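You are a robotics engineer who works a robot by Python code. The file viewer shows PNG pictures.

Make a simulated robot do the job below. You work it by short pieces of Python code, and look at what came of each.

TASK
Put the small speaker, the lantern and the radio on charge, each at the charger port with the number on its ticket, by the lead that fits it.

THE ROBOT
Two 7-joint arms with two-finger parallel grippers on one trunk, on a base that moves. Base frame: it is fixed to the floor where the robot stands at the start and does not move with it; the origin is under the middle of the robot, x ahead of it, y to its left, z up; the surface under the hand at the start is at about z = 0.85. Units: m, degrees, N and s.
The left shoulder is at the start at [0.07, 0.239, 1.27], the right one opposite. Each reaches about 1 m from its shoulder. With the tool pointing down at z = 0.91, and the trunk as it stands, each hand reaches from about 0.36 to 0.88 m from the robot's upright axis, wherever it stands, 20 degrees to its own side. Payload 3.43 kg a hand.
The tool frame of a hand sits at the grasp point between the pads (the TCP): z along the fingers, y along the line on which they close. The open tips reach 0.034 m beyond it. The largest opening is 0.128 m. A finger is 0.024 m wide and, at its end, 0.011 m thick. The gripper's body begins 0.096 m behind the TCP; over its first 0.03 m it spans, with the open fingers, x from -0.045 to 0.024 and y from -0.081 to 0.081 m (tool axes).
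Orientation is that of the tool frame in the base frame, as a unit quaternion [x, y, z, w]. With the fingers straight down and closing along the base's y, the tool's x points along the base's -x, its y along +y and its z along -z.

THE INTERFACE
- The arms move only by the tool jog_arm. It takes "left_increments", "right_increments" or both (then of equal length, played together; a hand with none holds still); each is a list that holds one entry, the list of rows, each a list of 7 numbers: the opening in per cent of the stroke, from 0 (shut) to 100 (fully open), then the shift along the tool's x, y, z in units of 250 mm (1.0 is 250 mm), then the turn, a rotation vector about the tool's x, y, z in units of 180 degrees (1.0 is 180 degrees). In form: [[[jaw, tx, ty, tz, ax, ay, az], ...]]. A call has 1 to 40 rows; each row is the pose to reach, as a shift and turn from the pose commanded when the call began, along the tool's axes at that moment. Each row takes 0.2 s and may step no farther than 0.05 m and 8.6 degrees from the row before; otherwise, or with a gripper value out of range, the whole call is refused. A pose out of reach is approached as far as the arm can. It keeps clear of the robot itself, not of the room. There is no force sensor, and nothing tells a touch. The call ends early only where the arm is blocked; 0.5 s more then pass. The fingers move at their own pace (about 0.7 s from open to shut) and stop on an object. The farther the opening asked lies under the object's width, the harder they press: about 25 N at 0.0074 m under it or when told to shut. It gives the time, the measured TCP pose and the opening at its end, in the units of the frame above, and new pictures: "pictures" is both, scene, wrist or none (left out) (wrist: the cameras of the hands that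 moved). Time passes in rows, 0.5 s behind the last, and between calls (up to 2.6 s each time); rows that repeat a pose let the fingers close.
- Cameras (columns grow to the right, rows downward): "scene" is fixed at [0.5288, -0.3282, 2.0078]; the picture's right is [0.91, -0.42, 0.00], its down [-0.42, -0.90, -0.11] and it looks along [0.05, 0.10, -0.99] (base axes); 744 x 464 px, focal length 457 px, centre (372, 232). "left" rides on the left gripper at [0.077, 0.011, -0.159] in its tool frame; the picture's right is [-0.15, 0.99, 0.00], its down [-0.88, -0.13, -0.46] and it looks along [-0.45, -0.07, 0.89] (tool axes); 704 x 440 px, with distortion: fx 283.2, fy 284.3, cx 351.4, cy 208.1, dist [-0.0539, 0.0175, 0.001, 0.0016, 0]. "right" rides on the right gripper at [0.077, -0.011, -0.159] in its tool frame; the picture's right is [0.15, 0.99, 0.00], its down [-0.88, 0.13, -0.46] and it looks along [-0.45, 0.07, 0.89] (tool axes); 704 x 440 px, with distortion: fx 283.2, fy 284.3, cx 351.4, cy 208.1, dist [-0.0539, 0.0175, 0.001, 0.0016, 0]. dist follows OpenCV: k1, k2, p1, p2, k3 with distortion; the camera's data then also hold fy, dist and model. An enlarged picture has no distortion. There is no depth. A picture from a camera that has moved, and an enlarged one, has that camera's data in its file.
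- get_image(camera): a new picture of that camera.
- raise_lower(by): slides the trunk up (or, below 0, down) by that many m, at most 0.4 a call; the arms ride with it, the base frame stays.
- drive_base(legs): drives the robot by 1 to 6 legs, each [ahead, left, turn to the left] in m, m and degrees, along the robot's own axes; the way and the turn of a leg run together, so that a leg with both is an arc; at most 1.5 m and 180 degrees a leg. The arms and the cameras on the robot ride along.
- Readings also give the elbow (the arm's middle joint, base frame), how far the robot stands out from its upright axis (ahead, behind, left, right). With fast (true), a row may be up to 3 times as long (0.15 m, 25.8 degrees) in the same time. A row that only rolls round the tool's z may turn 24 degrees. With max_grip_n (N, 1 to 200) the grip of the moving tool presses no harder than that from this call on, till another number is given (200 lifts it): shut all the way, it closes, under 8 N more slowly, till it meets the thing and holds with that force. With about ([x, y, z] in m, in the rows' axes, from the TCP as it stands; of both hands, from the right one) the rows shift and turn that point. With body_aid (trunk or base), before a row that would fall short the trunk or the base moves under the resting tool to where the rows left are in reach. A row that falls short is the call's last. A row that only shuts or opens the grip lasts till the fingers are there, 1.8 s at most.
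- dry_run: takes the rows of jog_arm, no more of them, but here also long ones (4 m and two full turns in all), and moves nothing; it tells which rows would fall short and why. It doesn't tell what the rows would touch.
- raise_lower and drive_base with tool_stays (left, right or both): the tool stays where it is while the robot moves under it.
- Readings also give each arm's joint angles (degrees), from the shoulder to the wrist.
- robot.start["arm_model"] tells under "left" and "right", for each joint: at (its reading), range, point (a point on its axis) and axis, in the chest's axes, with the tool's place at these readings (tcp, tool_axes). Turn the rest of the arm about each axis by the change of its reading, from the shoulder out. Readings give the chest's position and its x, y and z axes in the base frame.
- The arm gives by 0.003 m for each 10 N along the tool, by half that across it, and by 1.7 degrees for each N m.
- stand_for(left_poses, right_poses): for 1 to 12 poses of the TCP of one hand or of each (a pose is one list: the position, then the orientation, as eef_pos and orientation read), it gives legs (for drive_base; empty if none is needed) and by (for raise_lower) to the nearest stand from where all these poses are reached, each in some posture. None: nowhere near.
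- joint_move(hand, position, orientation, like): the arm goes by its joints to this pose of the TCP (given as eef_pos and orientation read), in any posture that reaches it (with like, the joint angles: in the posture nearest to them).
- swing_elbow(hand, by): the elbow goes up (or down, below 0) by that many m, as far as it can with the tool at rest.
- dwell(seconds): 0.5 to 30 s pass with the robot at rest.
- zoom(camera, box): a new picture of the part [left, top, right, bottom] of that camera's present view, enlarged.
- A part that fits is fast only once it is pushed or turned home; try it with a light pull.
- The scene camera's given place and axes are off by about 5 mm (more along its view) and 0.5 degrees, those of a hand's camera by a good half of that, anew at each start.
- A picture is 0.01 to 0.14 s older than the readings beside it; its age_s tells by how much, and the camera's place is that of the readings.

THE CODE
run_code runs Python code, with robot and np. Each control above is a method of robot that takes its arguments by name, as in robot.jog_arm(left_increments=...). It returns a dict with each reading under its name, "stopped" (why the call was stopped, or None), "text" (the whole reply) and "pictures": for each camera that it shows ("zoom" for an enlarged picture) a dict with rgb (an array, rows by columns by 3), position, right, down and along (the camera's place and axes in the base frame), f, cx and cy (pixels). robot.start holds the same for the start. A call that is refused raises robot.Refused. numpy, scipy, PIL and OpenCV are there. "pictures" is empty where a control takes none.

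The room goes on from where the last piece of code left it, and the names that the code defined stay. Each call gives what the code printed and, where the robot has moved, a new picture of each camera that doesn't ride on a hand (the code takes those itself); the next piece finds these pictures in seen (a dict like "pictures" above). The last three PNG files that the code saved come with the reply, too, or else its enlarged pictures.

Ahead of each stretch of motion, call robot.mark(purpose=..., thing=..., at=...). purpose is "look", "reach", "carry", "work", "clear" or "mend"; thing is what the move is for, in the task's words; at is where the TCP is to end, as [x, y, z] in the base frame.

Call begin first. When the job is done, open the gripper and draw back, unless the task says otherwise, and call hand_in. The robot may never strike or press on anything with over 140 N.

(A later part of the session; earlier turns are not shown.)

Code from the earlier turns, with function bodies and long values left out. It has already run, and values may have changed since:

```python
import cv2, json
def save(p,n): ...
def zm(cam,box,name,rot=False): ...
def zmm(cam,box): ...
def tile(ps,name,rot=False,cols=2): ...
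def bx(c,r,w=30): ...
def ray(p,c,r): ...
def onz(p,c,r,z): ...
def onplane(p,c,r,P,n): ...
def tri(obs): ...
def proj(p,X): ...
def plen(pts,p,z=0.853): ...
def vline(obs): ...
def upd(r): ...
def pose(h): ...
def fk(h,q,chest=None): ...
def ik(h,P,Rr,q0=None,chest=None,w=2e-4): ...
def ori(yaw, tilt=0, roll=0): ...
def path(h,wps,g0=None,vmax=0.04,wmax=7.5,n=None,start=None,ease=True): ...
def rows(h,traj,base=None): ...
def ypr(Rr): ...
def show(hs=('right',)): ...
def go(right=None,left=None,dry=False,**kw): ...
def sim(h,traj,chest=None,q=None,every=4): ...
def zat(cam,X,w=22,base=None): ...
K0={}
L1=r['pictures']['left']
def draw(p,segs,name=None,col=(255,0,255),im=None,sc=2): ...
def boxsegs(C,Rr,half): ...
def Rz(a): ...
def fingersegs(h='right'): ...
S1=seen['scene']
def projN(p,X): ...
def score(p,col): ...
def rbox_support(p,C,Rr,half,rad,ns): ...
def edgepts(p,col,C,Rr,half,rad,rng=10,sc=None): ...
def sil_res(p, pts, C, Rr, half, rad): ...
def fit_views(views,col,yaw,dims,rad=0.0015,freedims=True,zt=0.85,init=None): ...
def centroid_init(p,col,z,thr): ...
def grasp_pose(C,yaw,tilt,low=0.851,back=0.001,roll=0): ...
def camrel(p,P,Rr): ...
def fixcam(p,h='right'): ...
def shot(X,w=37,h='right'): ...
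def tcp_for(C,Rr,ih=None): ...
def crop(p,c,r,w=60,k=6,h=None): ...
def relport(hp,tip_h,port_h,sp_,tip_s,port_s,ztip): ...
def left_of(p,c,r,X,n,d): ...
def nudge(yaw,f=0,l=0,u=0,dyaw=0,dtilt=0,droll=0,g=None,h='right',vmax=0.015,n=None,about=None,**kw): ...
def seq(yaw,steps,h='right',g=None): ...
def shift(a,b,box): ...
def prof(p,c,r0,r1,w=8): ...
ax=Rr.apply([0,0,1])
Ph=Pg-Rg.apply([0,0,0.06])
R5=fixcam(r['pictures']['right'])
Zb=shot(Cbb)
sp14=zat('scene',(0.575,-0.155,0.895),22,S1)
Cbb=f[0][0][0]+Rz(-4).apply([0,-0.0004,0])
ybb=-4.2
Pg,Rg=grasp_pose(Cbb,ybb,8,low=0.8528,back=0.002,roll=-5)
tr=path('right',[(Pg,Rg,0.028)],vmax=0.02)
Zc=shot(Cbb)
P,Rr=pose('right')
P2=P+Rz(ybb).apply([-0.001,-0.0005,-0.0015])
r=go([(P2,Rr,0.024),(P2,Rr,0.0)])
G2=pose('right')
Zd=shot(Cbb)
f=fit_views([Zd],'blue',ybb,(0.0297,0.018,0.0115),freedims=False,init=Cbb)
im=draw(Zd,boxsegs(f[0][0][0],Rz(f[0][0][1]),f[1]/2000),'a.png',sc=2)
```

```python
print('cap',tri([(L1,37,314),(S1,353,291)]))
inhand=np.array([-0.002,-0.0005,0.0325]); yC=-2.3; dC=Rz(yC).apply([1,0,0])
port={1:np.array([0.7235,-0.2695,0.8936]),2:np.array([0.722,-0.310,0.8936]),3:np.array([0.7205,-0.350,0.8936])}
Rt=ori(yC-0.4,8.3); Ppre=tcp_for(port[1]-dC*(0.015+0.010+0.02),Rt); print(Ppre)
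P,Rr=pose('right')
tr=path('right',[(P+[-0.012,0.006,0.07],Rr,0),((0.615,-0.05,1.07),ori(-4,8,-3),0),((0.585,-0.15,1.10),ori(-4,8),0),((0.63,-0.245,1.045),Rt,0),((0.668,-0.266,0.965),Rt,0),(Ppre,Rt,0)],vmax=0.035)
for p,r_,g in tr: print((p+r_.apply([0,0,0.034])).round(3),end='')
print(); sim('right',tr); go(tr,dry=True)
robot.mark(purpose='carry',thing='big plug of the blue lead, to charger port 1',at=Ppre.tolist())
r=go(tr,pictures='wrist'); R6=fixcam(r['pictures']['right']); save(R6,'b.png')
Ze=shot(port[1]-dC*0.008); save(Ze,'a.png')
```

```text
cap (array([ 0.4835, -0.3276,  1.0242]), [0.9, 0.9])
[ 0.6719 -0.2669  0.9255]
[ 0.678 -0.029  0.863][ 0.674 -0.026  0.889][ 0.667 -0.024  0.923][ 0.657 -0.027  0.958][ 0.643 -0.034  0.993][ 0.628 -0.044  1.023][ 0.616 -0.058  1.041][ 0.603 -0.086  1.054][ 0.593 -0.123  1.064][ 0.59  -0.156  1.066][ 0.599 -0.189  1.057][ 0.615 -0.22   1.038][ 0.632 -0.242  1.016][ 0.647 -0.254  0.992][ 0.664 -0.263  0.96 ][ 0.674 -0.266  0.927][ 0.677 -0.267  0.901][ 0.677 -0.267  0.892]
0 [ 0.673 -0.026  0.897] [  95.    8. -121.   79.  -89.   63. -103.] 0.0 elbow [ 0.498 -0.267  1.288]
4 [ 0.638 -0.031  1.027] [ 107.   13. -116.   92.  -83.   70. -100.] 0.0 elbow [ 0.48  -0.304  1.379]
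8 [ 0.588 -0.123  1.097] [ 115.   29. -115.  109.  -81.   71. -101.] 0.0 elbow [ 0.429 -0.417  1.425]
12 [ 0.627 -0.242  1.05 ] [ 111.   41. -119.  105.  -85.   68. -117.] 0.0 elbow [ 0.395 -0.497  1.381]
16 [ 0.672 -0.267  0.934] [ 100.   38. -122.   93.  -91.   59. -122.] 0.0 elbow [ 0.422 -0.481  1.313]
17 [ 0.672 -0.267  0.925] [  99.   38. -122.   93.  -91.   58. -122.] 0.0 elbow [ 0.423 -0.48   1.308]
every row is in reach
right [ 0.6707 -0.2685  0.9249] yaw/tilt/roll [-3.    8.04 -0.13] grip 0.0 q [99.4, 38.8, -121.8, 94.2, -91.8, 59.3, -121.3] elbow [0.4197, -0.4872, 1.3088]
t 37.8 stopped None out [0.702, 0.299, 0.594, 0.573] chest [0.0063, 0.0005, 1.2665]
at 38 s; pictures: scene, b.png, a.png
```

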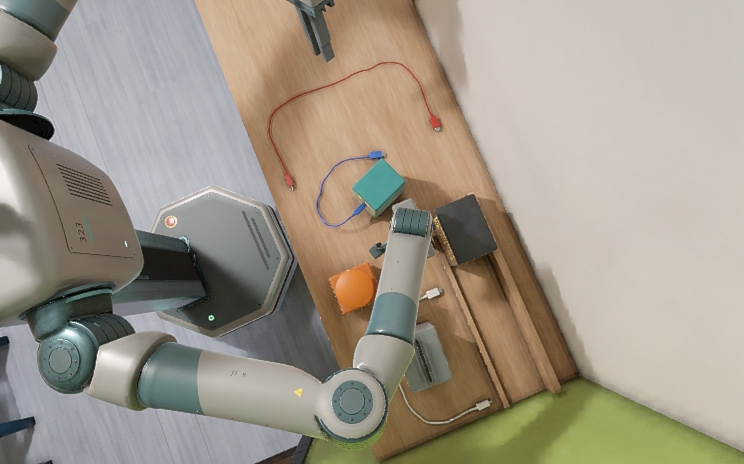

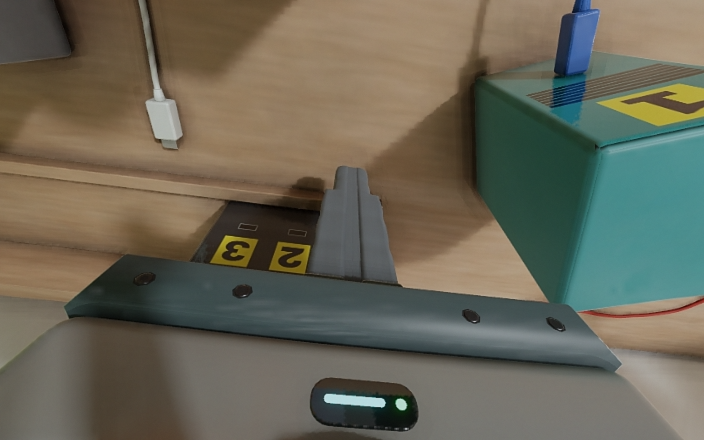

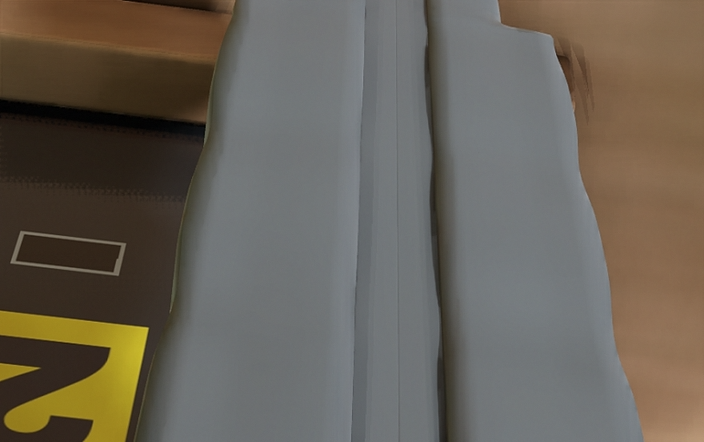

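```python
k=zat('scene',onz(S1,376,155,0.856),22,S1)
Zs=fixcam(zmm('right',[520,0,640,100])); Zch=fixcam(zmm('right',[205,195,325,275]))
lk=zat('left',onz(S1,376,155,0.856),37)
tile([k,Zs,Zch,lk],'a.png')
Zw=fixcam(zmm('right',[105,80,225,160])); save(robot.get_image(camera='left')['pictures']['left'],'b.png')
```

```text
at 38 s; pictures: a.png, b.png
```

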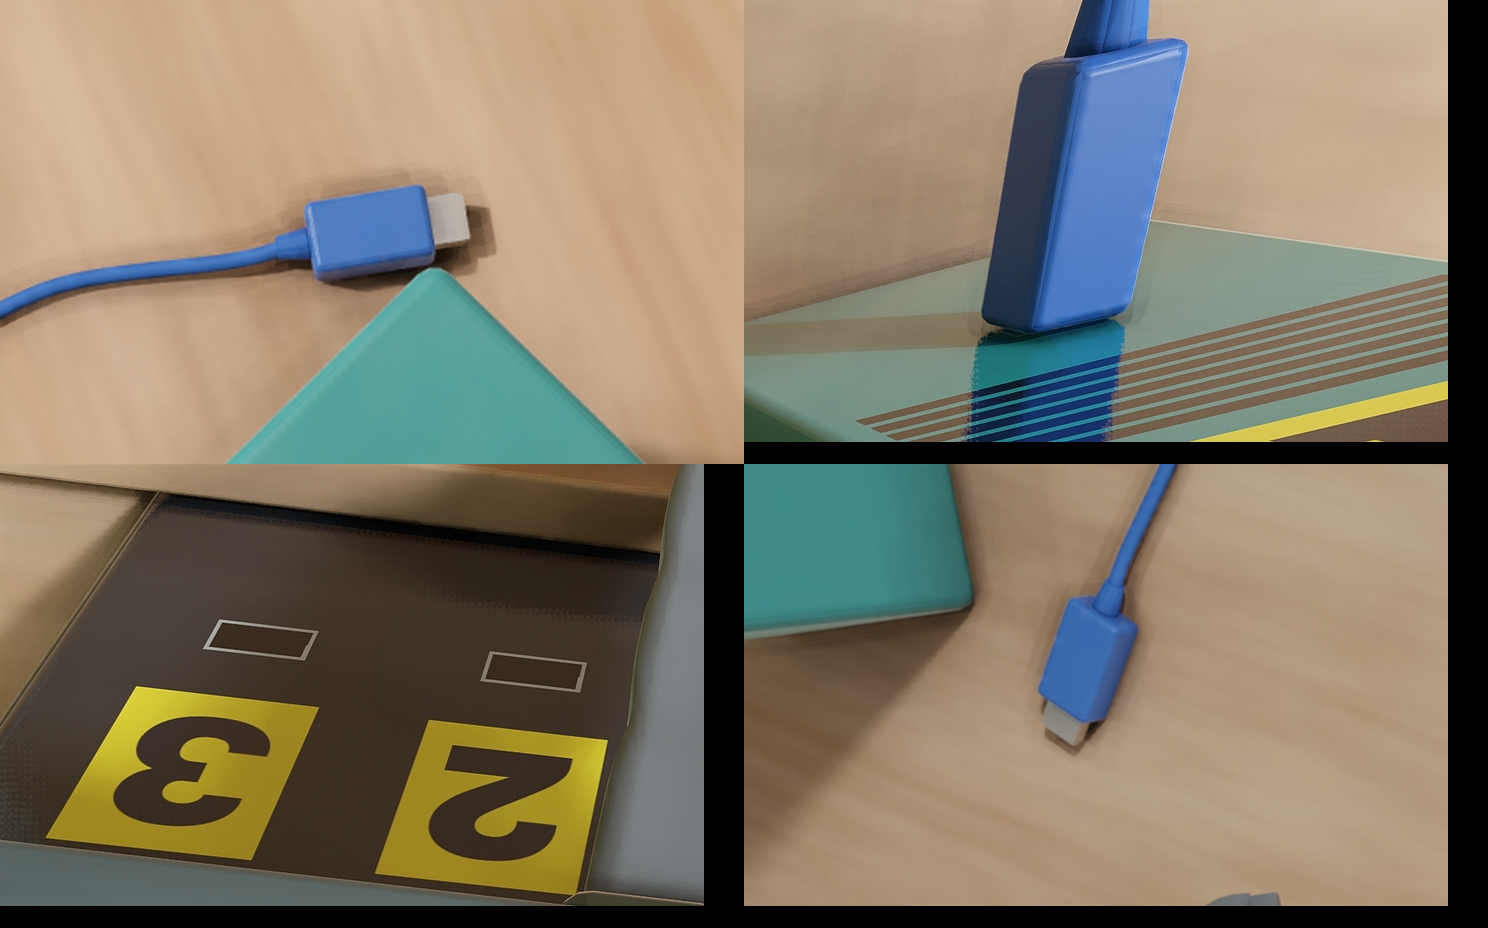

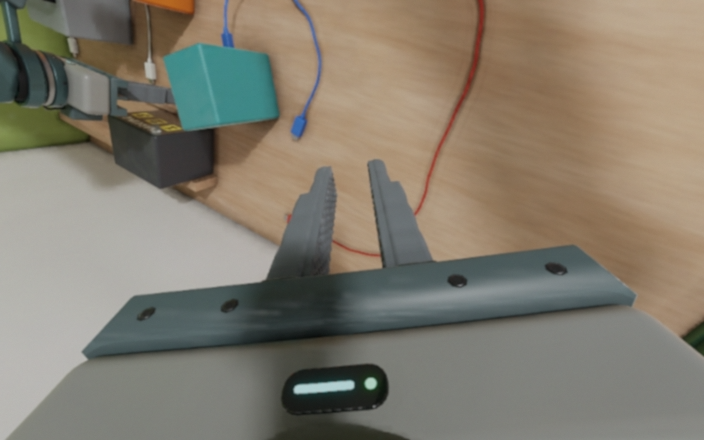

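```python
f=fit_views([k],'blue',-17,(0.0297,0.018,0.0115),freedims=False); print(f)
SOFF=np.array([-0.004,-0.004,0]); Cbb=f[0][0][0]+SOFF; ybb=f[0][0][1]
print('spk FR top',tri([(R6,596,149),(R5,-2,71)]),'BR top',tri([(R6,566,310),(R5,129,243)]))
Pg,Rg=grasp_pose(Cbb,ybb,14,low=0.8498,back=0.001,roll=-1); Ph=Pg-Rg.apply([0,0,0.045])
P,Rr=pose('right')
tr=path('right',[((0.668,-0.26,1.0),Rr,0.012),((0.66,-0.20,1.045),ori(-8,10),0.022),((0.648,-0.07,1.045),ori(ybb,13,-1),0.032),((0.643,-0.034,0.995),Rg,0.032),(Ph,Rg,0.032)])
for p,r_,g in tr: print((p+r_.apply([0,0,0.034])).round(3),end='')
print()
```

```text
([(array([ 0.6749, -0.0353,  0.8557]), np.float64(-15.566285835801494))], array([29.7, 18. , 11.5]), np.float64(0.20744788953084026))
spk FR top (array([ 0.6004, -0.1836,  0.9745]), [2.8, 2.8]) BR top (array([ 0.6885, -0.1508,  0.9806]), [0.4, 0.4])
[ 0.675 -0.269  0.902][ 0.675 -0.267  0.932][ 0.673 -0.261  0.965][ 0.67  -0.238  0.995][ 0.666 -0.203  1.011][ 0.663 -0.167  1.012][ 0.66  -0.126  1.012][ 0.657 -0.089  1.012][ 0.654 -0.06   1.006][ 0.651 -0.038  0.97 ][ 0.653 -0.036  0.935][ 0.657 -0.035  0.906][ 0.66  -0.035  0.896]
at 38 s; pictures: none, as the robot has not moved
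```

```python
robot.mark(purpose='mend',thing='big plug of the blue lead, gripping it anew',at=Pg.tolist())
r=go(tr,pictures='wrist'); R7=fixcam(r['pictures']['right']); save(R7,'b.png')
Zb=shot(Cbb); f=fit_views([Zb],'blue',ybb,(0.0297,0.018,0.0115),freedims=False,init=Cbb); print(f)
draw(Zb,boxsegs(f[0][0][0],Rz(f[0][0][1]),f[1]/2000),'a.png',sc=1)
Zk=shot((0.668,-0.083,0.975)); save(Zk,'c.png')
```

```text
right [ 0.6525 -0.0322  0.9305] yaw/tilt/roll [-15.63  14.04  -0.86] grip 0.0324 q [98.8, 11.4, -120.6, 92.8, -97.6, 63.3, -80.2] elbow [0.491, -0.2953, 1.3205]
t 41.6 stopped None out [0.692, 0.299, 0.595, 0.372] chest [0.0072, 0.0019, 1.2704]
([(array([ 0.6737, -0.039 ,  0.8558]), np.float64(-15.22776244136219))], array([29.7001, 18.001 , 11.5001]), np.float64(0.5603630121274534))
at 42 s; pictures: scene, b.png, a.png, c.png
```

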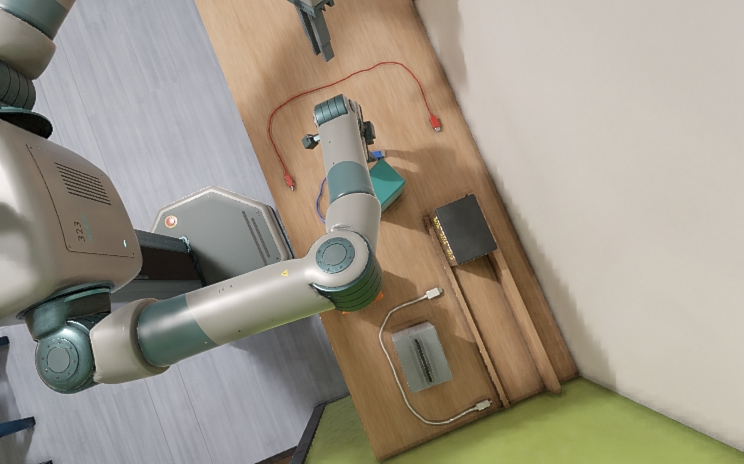

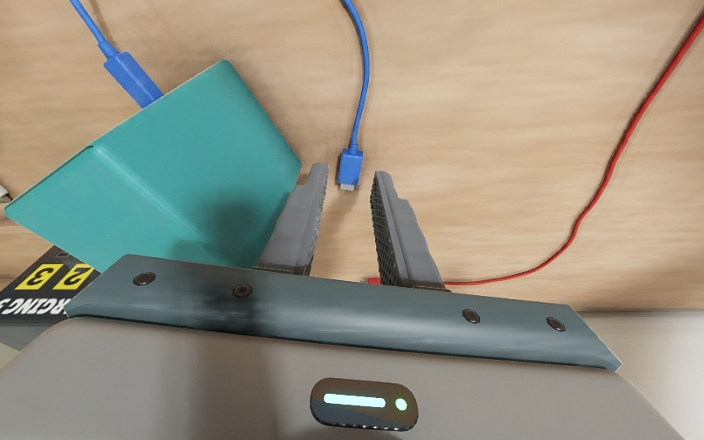

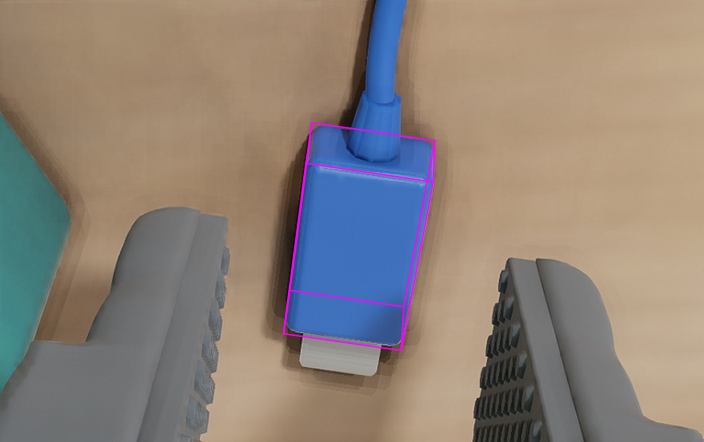

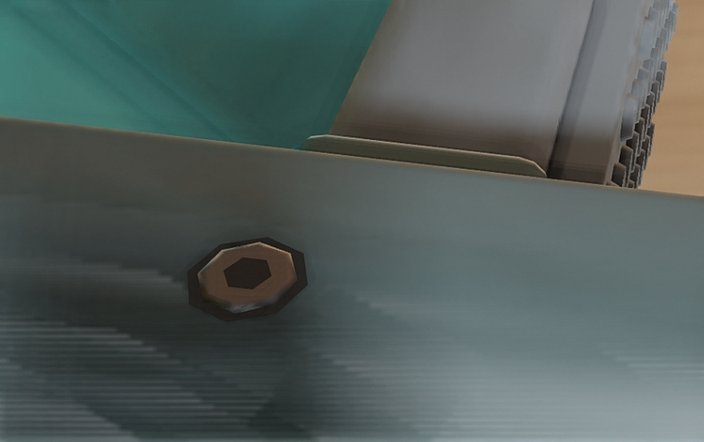

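```python
Cbb=f[0][0][0]+np.array([-0.0008,-0.0003,0]); ybb=-15.4
Pg,Rg=grasp_pose(Cbb,ybb,14,low=0.8495,back=0.001,roll=-0.8)
r=go(path('right',[(Pg,Rg,0.027)],vmax=0.015)); Zc=shot(Cbb); f=fit_views([Zc],'blue',ybb,(0.0297,0.018,0.0115),freedims=False,init=Cbb); print(f,Pg)
im=draw(Zc,boxsegs(f[0][0][0],Rz(f[0][0][1]),f[1]/2000),'a.png',sc=2)
lv=robot.get_image(camera='left')['pictures']['left']; tile([zat('left',(0.66,-0.06,0.97),45,lv),zat('left',Cbb,37,lv)],'b.png')
```

```text
right [ 0.6624 -0.036   0.8871] yaw/tilt/roll [-15.17  13.69  -0.96] grip 0.0274 q [94.5, 10.6, -121.9, 88.2, -99.6, 61.1, -82.3] elbow [0.4965, -0.2905, 1.2861]
t 43.3 stopped None out [0.691, 0.299, 0.596, 0.369] chest [0.0055, 0.0026, 1.2708]
([(array([ 0.6722, -0.0389,  0.8558]), np.float64(-15.423472332639987))], array([29.7001, 18.274 , 11.5001]), np.float64(0.20409717352538337)) [ 0.6641 -0.0364  0.8854]
at 43 s; pictures: scene, a.png, b.png
```

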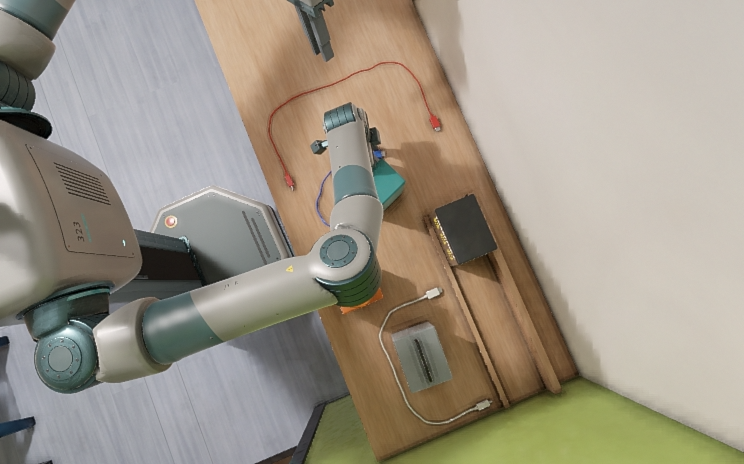

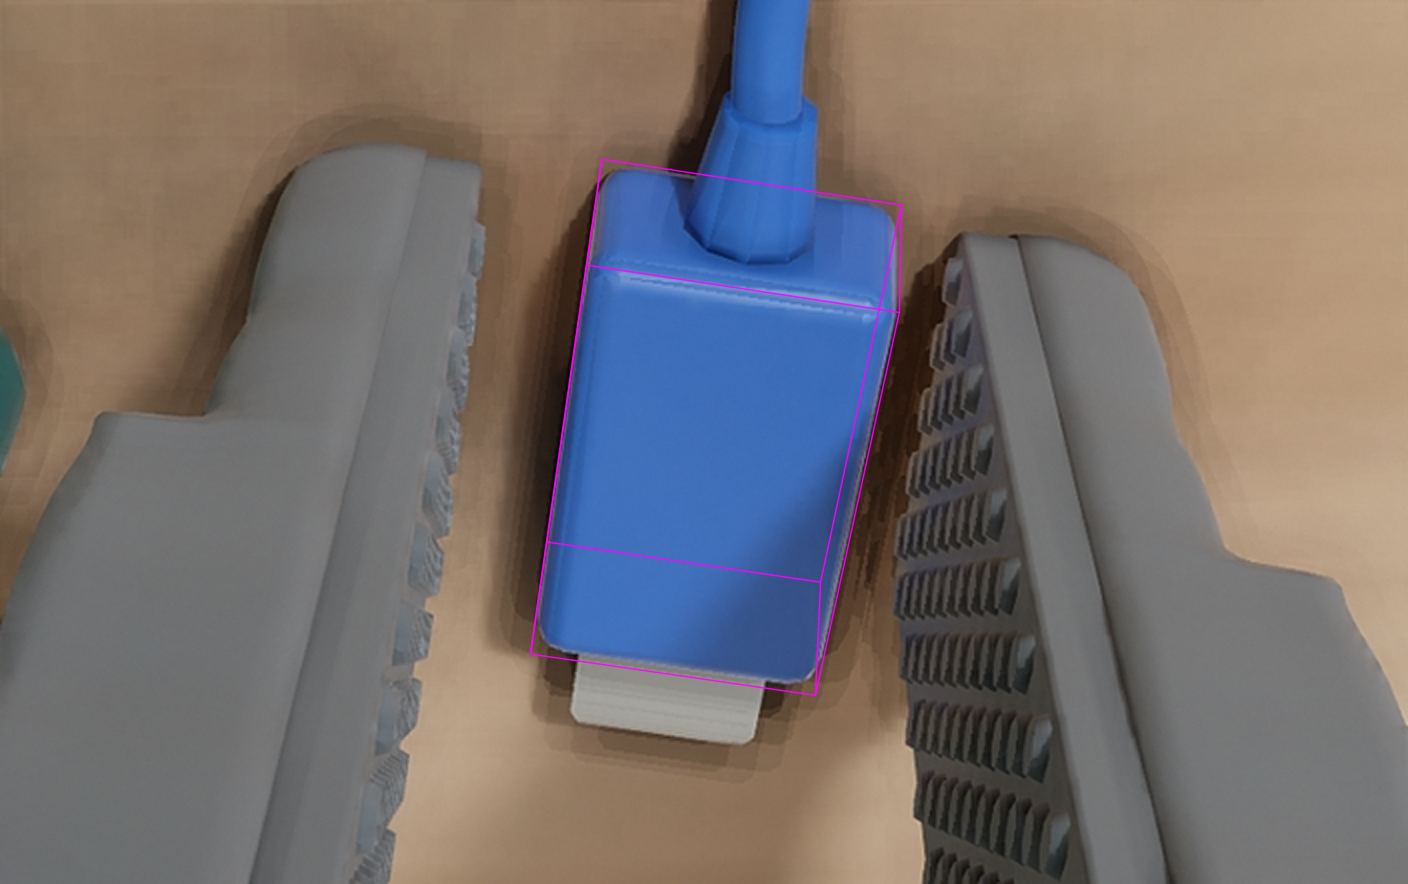

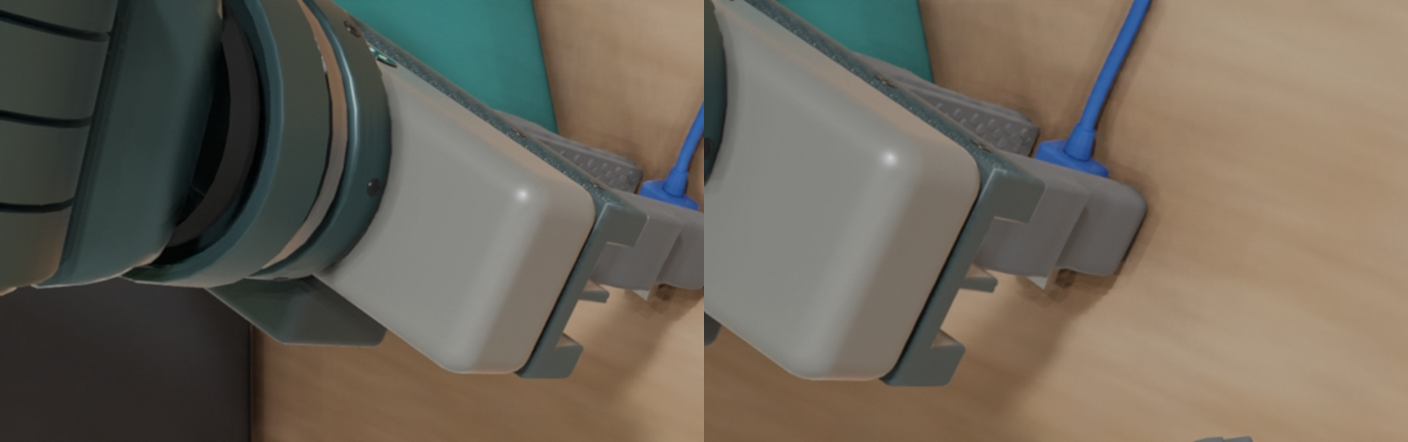

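```python
P,Rr=pose('right'); P2=P+Rz(ybb).apply([0.0003,-0.0003,-0.0013])
r=go([(P2,Rr,0.023),(P2,Rr,0.0)]); G2=pose('right')
Zd=shot(Cbb); f=fit_views([Zd],'blue',ybb,(0.0297,0.0182,0.0115),freedims=False,init=Cbb); print(f)
im=draw(Zd,boxsegs(f[0][0][0],Rz(f[0][0][1]),f[1]/2000),'a.png',sc=2)
print(G2[1].inv().apply(f[0][0][0]-G2[0]))
```

```text
right [ 0.6627 -0.0357  0.887 ] yaw/tilt/roll [-15.15  14.01  -0.81] grip 0.0171 q [94.5, 10.6, -121.9, 88.3, -100.1, 60.9, -81.9] elbow [0.4965, -0.2905, 1.2861]
t 44.0 stopped None out [0.691, 0.299, 0.595, 0.369] chest [0.0052, 0.0026, 1.2708]
([(array([ 0.6721, -0.0394,  0.8558]), np.float64(-13.693980235535228))], array([29.7   , 17.2031, 11.5   ]), np.float64(0.5568637074791241))
[-0.0022 -0.0007  0.0328]
at 44 s; pictures: scene, a.png
```

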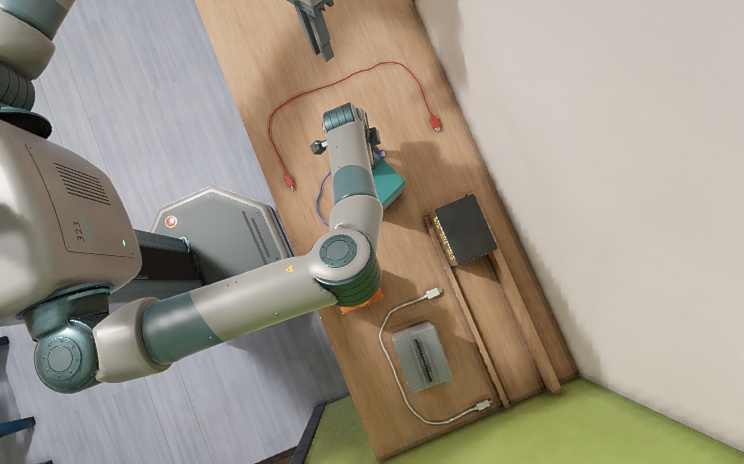

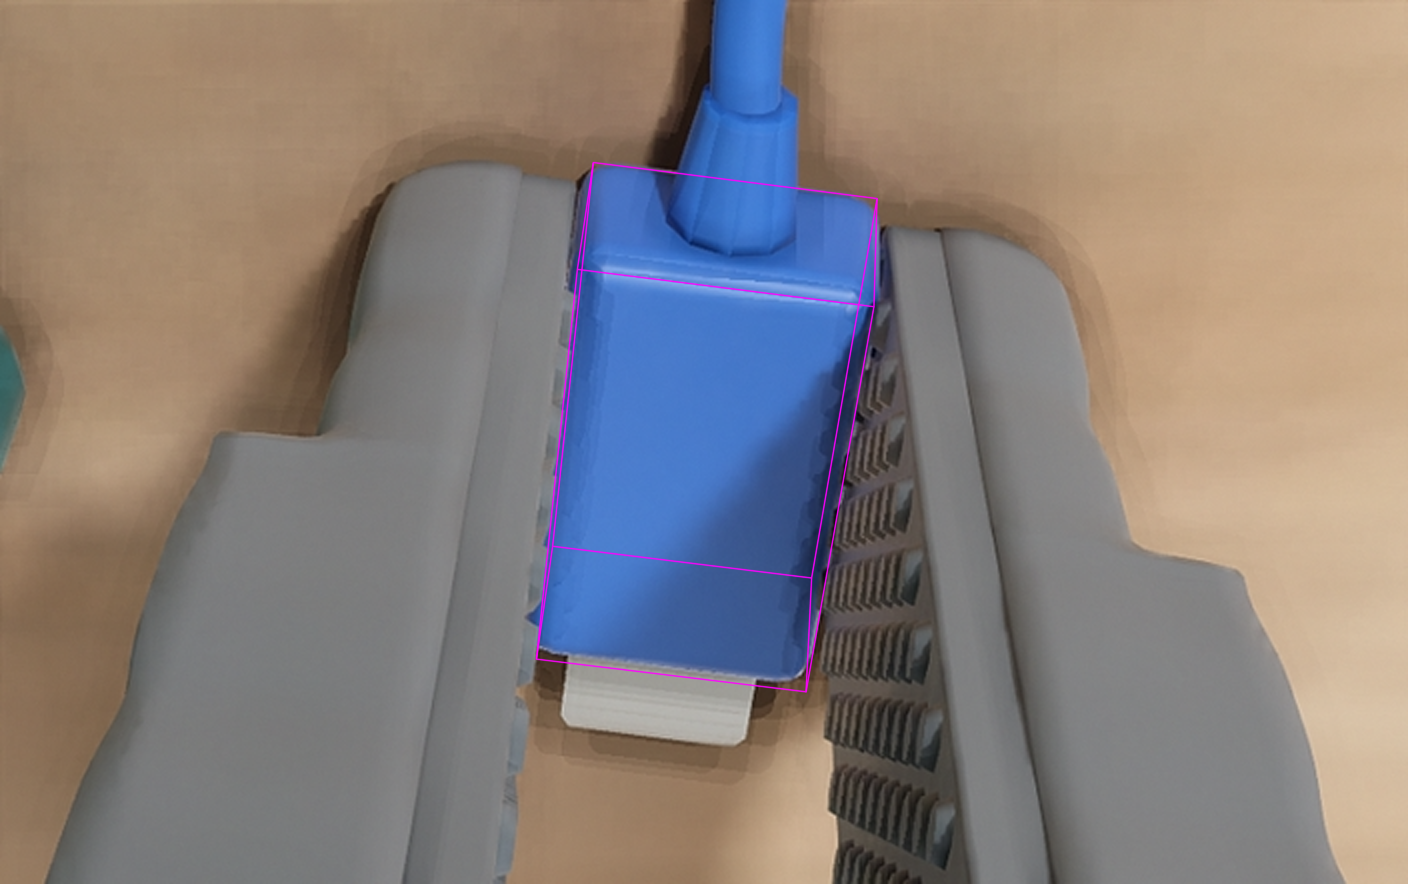

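```python
ZT=0.851
inhand=G2[1].inv().apply(np.r_[onz(Zd,*proj(Zd,f[0][0][0]),0.8568)]-G2[0]); print(inhand)
P,Rr=pose('right')
robot.mark(purpose='carry',thing='big plug of the blue lead, to charger port 1',at=[0.667,-0.267,0.925])
r=go(path('right',[(P+[-0.004,0.004,0.04],Rr,0)],vmax=0.012))
P,Rr=pose('right'); Zf=shot(P+Rr.apply(inhand)); draw(Zf,boxsegs(P+Rr.apply(inhand),Rz(-15),(0.01485,0.009,0.00575)),'a.png',sc=2)
```

```text
[-0.0017 -0.0007  0.0316]
right [ 0.6599 -0.0341  0.9226] yaw/tilt/roll [-15.17  13.92  -0.93] grip 0.0171 q [98.1, 11.1, -120.9, 90.9, -97.4, 62.8, -81.9] elbow [0.4954, -0.2949, 1.3145]
t 45.6 stopped None out [0.691, 0.299, 0.595, 0.371] chest [0.0059, 0.0008, 1.2709]
at 46 s; pictures: scene, a.png
```

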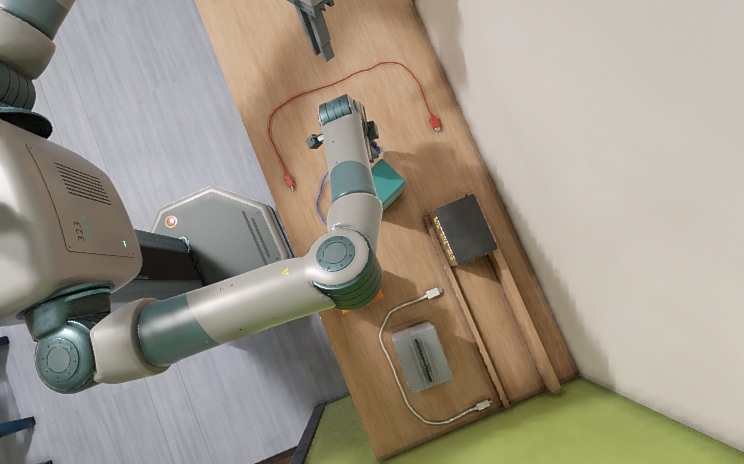

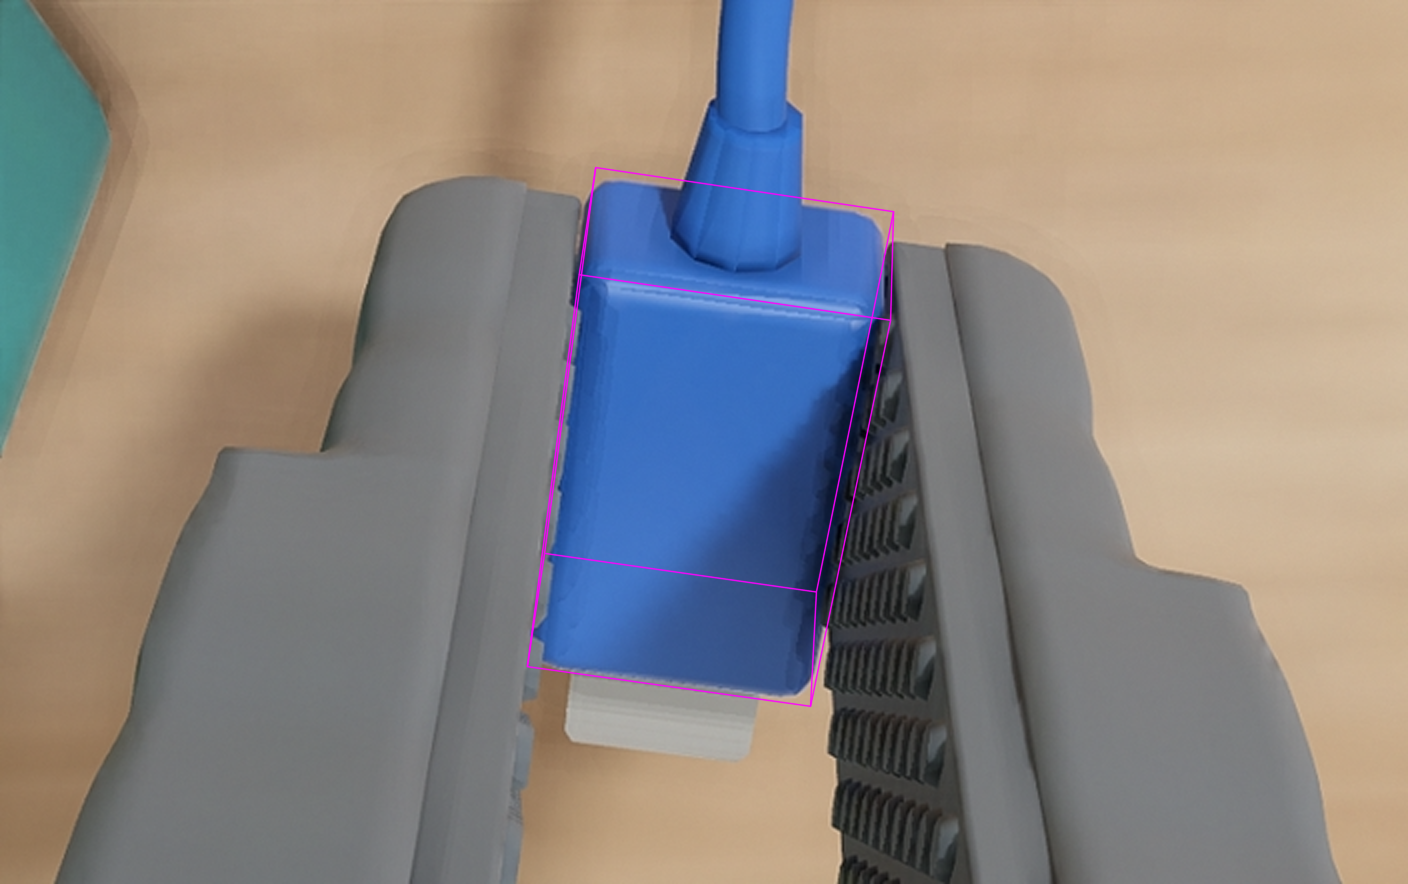

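```python
P,Rr=pose('right')
tr=path('right',[((0.635,-0.035,0.995),Rr,0),((0.595,-0.075,1.06),ori(-10,14),0),((0.585,-0.16,1.075),ori(-5,14),0)],vmax=0.025)
r=go(tr,pictures='wrist'); save(r['pictures']['right'],'b.png')
P,Rr=pose('right'); Zf=shot(P+Rr.apply(inhand)); lv=robot.get_image(camera='left')['pictures']['left']
tile([Zf,zat('left',(0.55,-0.15,0.96),90,lv)],'a.png')
```

```text
right [ 0.5846 -0.1589  1.0759] yaw/tilt/roll [-4.98 13.8  -0.09] grip 0.0171 q [115.2, 34.1, -117.2, 117.0, -91.2, 68.5, -94.2] elbow [0.4127, -0.4558, 1.4141]
t 49.0 stopped None out [0.691, 0.299, 0.594, 0.536] chest [0.0055, 0.0002, 1.2688]
Traceback (most recent call last):
  File "code47", line 6, in <module>
    tile([Zf,zat('left',(0.55,-0.15,0.96),90,lv)],'a.png')
             ~~~^^^^^^^^^^^^^^^^^^^^^^^^^^^^^^^^
  File "code13", line 4, in zat
    c=proj(p,X); return zmm(cam,[float(x) for x in bx(c[0],c[1],w)])
                        ~~~^^^^^^^^^^^^^^^^^^^^^^^^^^^^^^^^^^^^^^^^^
  File "code3", line 3, in zmm
    return robot.zoom(camera=cam,box=box)['pictures']['zoom']
           ~~~~~~~~~~^^^^^^^^^^^^^^^^^^^^
Refused: -67.99540514190113 is not a number from 0 to 440
at 49 s; pictures: scene, b.png
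```

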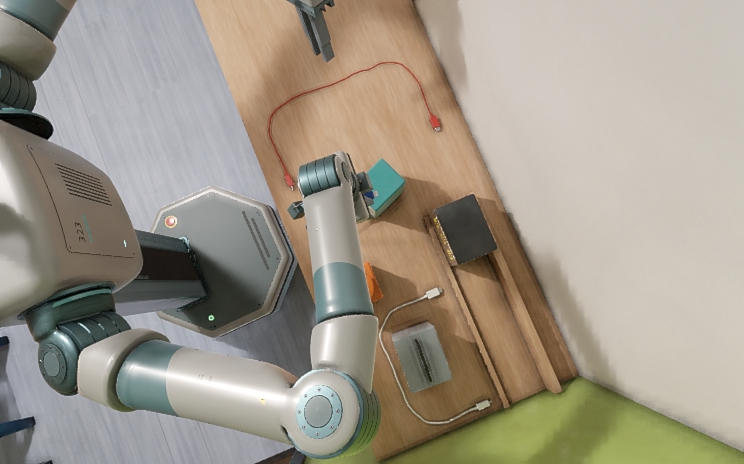

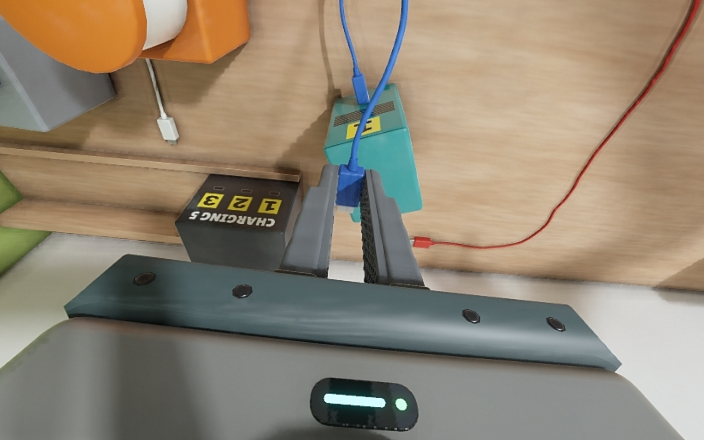

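```python
def zat(cam,X,w=22,base=None):
    p=base or robot.get_image(camera=cam)['pictures'][cam]
    c=proj(p,X); H,W=p['rgb'].shape[:2]
    c=np.clip(c,[w*1.6,w],[W-w*1.6,H-w]); return zmm(cam,[float(x) for x in bx(c[0],c[1],w)])
Zch2=shot((0.722,-0.31,0.905)); Zw2=shot((0.652,-0.419,0.857))
Rt=ori(yC-0.3,14); Ppre=tcp_for(port[1]-dC*(0.015+0.010+0.018),Rt); print(Ppre)
tr=path('right',[((0.625,-0.24,1.035),Rt,0),((0.662,-0.265,0.962),Rt,0),(Ppre,Rt,0)],vmax=0.028)
r=go(tr,pictures='wrist'); R8=fixcam(r['pictures']['right']); save(R8,'b.png')
Ze=shot(port[1]-dC*0.008); Zch3=shot((0.722,-0.325,0.90)); tile([Ze,Zch3,Zch2],'a.png')
```

```text
[ 0.6713 -0.2666  0.9238]
right [ 0.6709 -0.2674  0.9234] yaw/tilt/roll [-2.99 14.13  0.14] grip 0.0171 q [99.5, 40.0, -123.5, 99.0, -101.5, 55.1, -113.2] elbow [0.4097, -0.4933, 1.3123]
t 51.5 stopped None out [0.691, 0.299, 0.594, 0.581] chest [0.0051, 0.001, 1.2716]
at 52 s; pictures: scene, b.png, a.png
```

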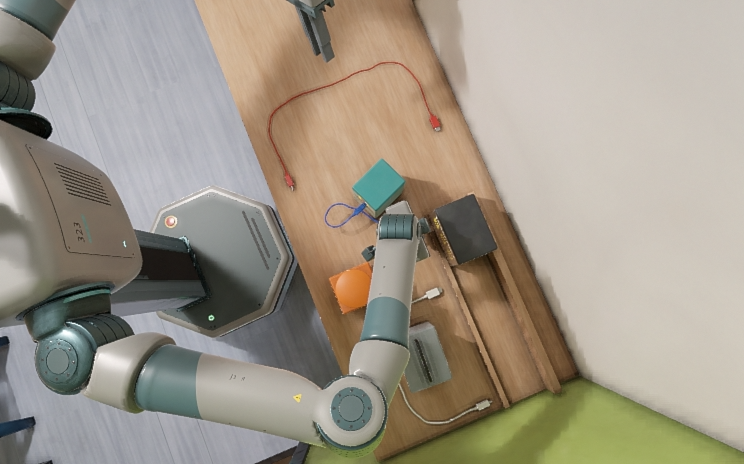

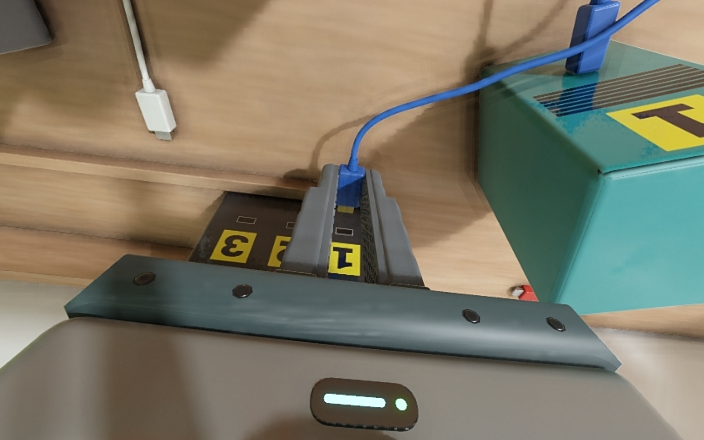

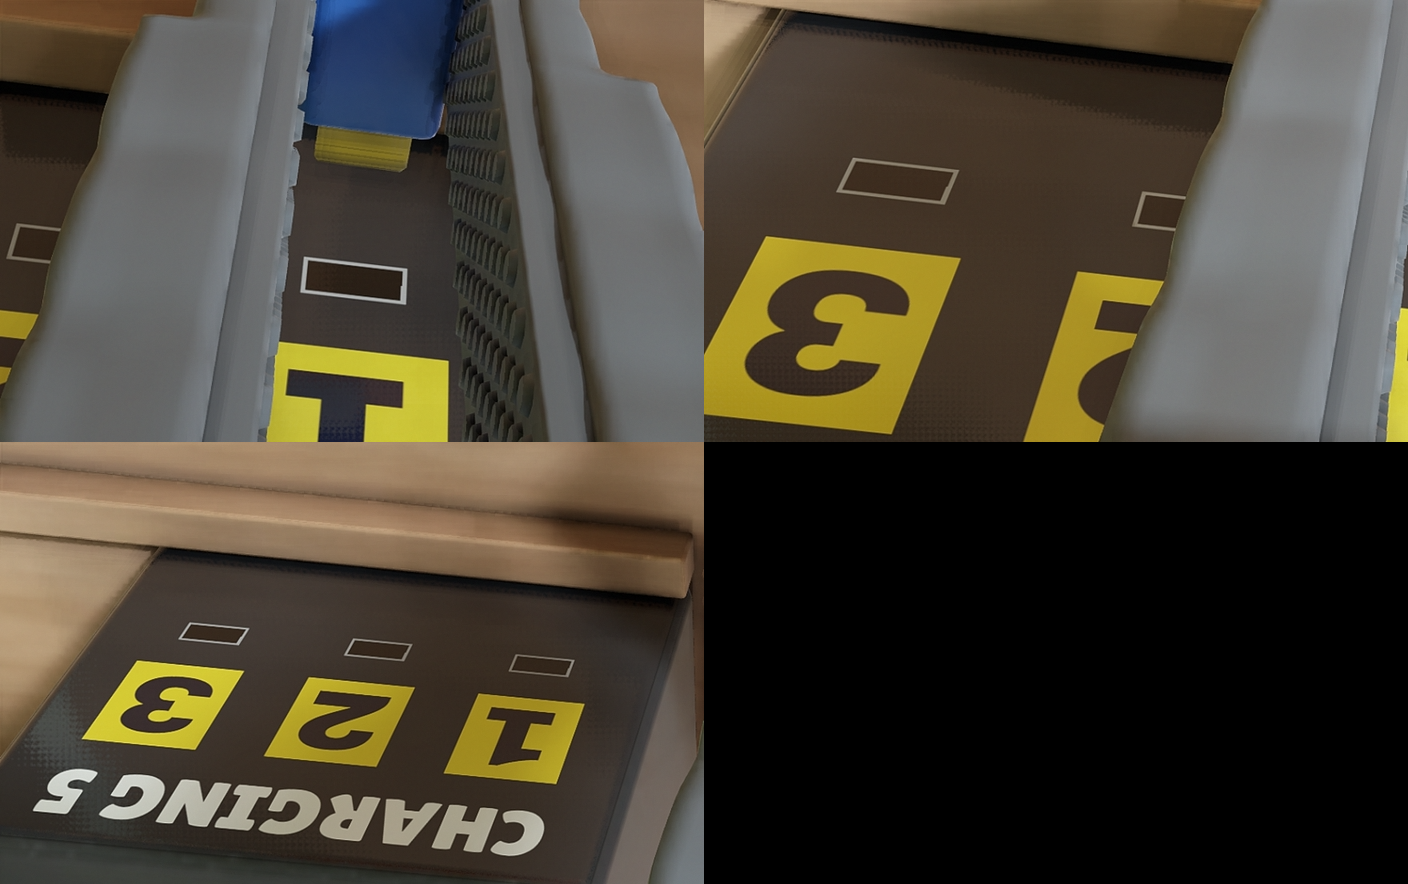

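```python
tile([crop(Ze,354,281),crop(Ze,362,150),crop(Zch3,194,181,70,5),crop(Zw2,352,221,100,3)],'a.png')
def port_center(p,c,r,w=62,h=34):
    g=cv2.cvtColor(p['rgb'],cv2.COLOR_RGB2GRAY).astype(np.float32); c=int(c);r=int(r)
    sub=cv2.resize(g[r-h:r+h,c-w:c+w],None,fx=4,fy=4,interpolation=cv2.INTER_CUBIC)
    bg=np.median(sub); m=(sub>bg+0.3*(np.percentile(sub,99)-bg)).astype(np.uint8)
    cs,_=cv2.findContours(m,cv2.RETR_EXTERNAL,cv2.CHAIN_APPROX_NONE)
    cs=[k for k in cs if cv2.pointPolygonTest(cv2.convexHull(k),(w*4.,h*4.),False)>0]
    hl=cv2.convexHull(max(cs,key=lambda k:cv2.contourArea(cv2.convexHull(k)))); M=cv2.moments(hl)
    return np.array([(M['m10']/M['m00']+.5)/4-.5+c-w,(M['m01']/M['m00']+.5)/4-.5+r-h])
obs={1:[(Ze,354,281,62,34),(Zch2,541,224,42,18),(K0['r_chg'],508,236,36,13)],
2:[(Zch,534,208,62,28),(Zch2,378,208,42,18),(K0['r_chg'],357,210,36,13)],
3:[(Zch3,194,181,70,32),(Zch,261,176,66,28),(Zch2,213,191,42,18),(K0['r_chg'],204,183,36,13)]}
PC={k:[(o[0],*port_center(*o)) for o in v] for k,v in obs.items()}
for k,v in PC.items(): print(k,[np.round(o[1:],1) for o in v],tri(v))
for name,sel in [('now',[PC[1][0],PC[3][0]]),('R6',[PC[2][0],PC[3][1]]),('mid',[PC[1][1],PC[2][1],PC[3][2]]),('R0',[PC[1][2],PC[2][2],PC[3][3]])]:
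    Xs=[onz(*o,0.894) for o in sel]; v=Xs[0]-Xs[-1]; print(name,np.array(Xs).round(4).tolist(),round(np.linalg.norm(v),5),round(np.degrees(np.arctan2(v[1],v[0]))-90,2))
```

```text
1 [array([353.9, 280.2]), array([541.3, 223.2]), array([507.2, 235.3])] (array([ 0.7251, -0.2686,  0.8955]), [0.4, 0.9, 1.1])
2 [array([533.7, 207.5]), array([377.7, 207.3]), array([356.7, 209.4])] (array([ 0.7235, -0.3084,  0.8959]), [0.9, 0.7, 1.4])
3 [array([193.6, 180.7]), array([260.5, 175.5]), array([213.5, 191.3]), array([204.1, 183. ])] (array([ 0.7224, -0.3487,  0.8951]), [0.2, 0.8, 0.8, 1.3])
now [[0.7266, -0.2681, 0.894], [0.7232, -0.349, 0.894]] 0.08099 -2.41
R6 [[0.7254, -0.3079, 0.894], [0.7237, -0.3484, 0.894]] 0.04056 -2.37
mid [[0.7274, -0.2688, 0.894], [0.7258, -0.3092, 0.894], [0.7242, -0.3495, 0.894]] 0.08076 -2.26
R0 [[0.725, -0.2693, 0.894], [0.7234, -0.3095, 0.894], [0.7218, -0.3496, 0.894]] 0.08031 -2.27
at 52 s; pictures: a.png
```

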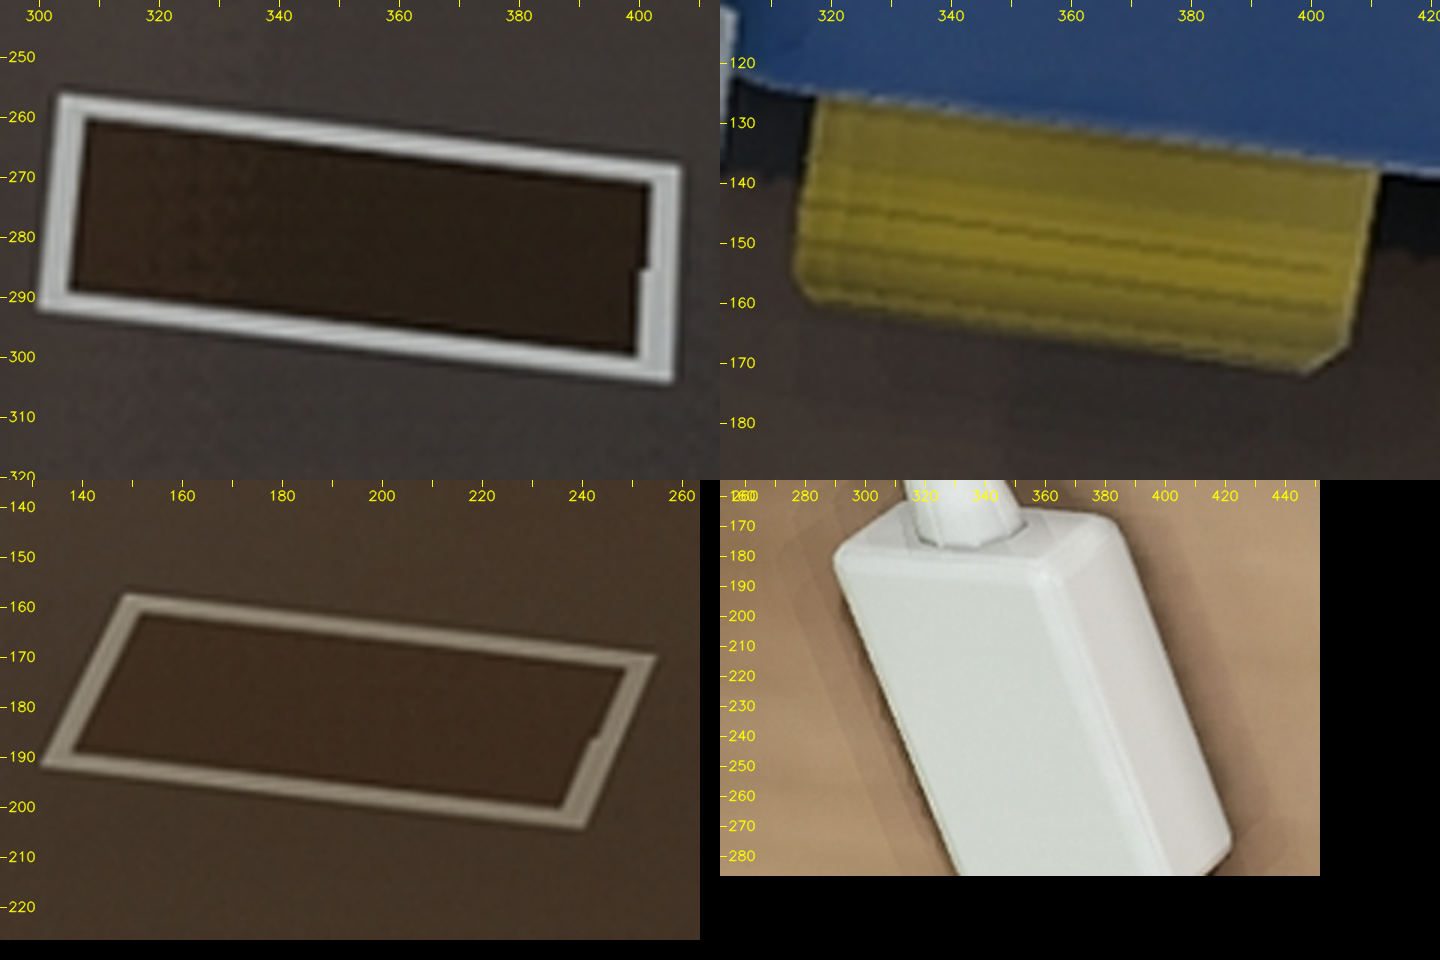

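```python
ZP=0.8959; yC=-2.3
P,Rr=pose('right'); zc=(P+Rr.apply(inhand))[2]
X1=onz(*PC[1][0],ZP); a=onz(Ze,317,160,zc+0.0019); b=onz(Ze,399,172,zc+0.0019); T=(a+b)/2
print('zc',zc,'X1',X1,'tip',T,'w',np.linalg.norm(a-b),'tipyaw',np.degrees(np.arctan2(*(b-a)[1::-1]))-90, Rz(-yC).apply(T-(P+Rr.apply(inhand))))
a2=onz(Ze,317,125.5,zc+0.0055); b2=onz(Ze,411,137,zc+0.0055); print('body edge yaw',np.degrees(np.arctan2(*(b2-a2)[1::-1]))-90)
rel=Rz(-yC).apply(X1-T); print(rel,ZP-zc)
port={i:X1+Rz(yC).apply([0,-0.04*(i-1),0]) for i in(1,2,3)}
robot.mark(purpose='work',thing='big plug of the blue lead into charger port 1',at=(P+dC*0.028+[0,0,0.003]).tolist())
r=go(nudge(yC,rel[0]-0.003,rel[1],ZP-zc,dyaw=0.3,about=Rr.inv().apply(T-P)))
Zg=shot(port[1]-dC*0.002); Zh=shot(port[3]); lv=robot.get_image(camera='left')['pictures']['left']
tile([crop(Zg,352,221),Zg,zat('scene',port[1],22,S1),zat('left',port[1],37,lv)],'a.png')
```

```text
zc 0.8932048311723335 X1 [ 0.7247 -0.2682  0.8959] tip [ 0.7041 -0.2692  0.8951] w 0.010877077659835822 tipyaw -4.368258108648632 [0.0239 0.0003 0.0019]
body edge yaw -2.449273741227316
[0.0205 0.0019 0.0008] 0.0026951688276665164
right [ 0.6895 -0.265   0.9256] yaw/tilt/roll [-2.4  14.13  0.18] grip 0.0171 q [99.0, 38.6, -122.6, 95.2, -99.1, 55.0, -116.9] elbow [0.4188, -0.4859, 1.3102]
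t 52.9 stopped None out [0.709, 0.299, 0.594, 0.572] chest [0.0051, 0.0011, 1.2716]
at 53 s; pictures: scene, a.png
```

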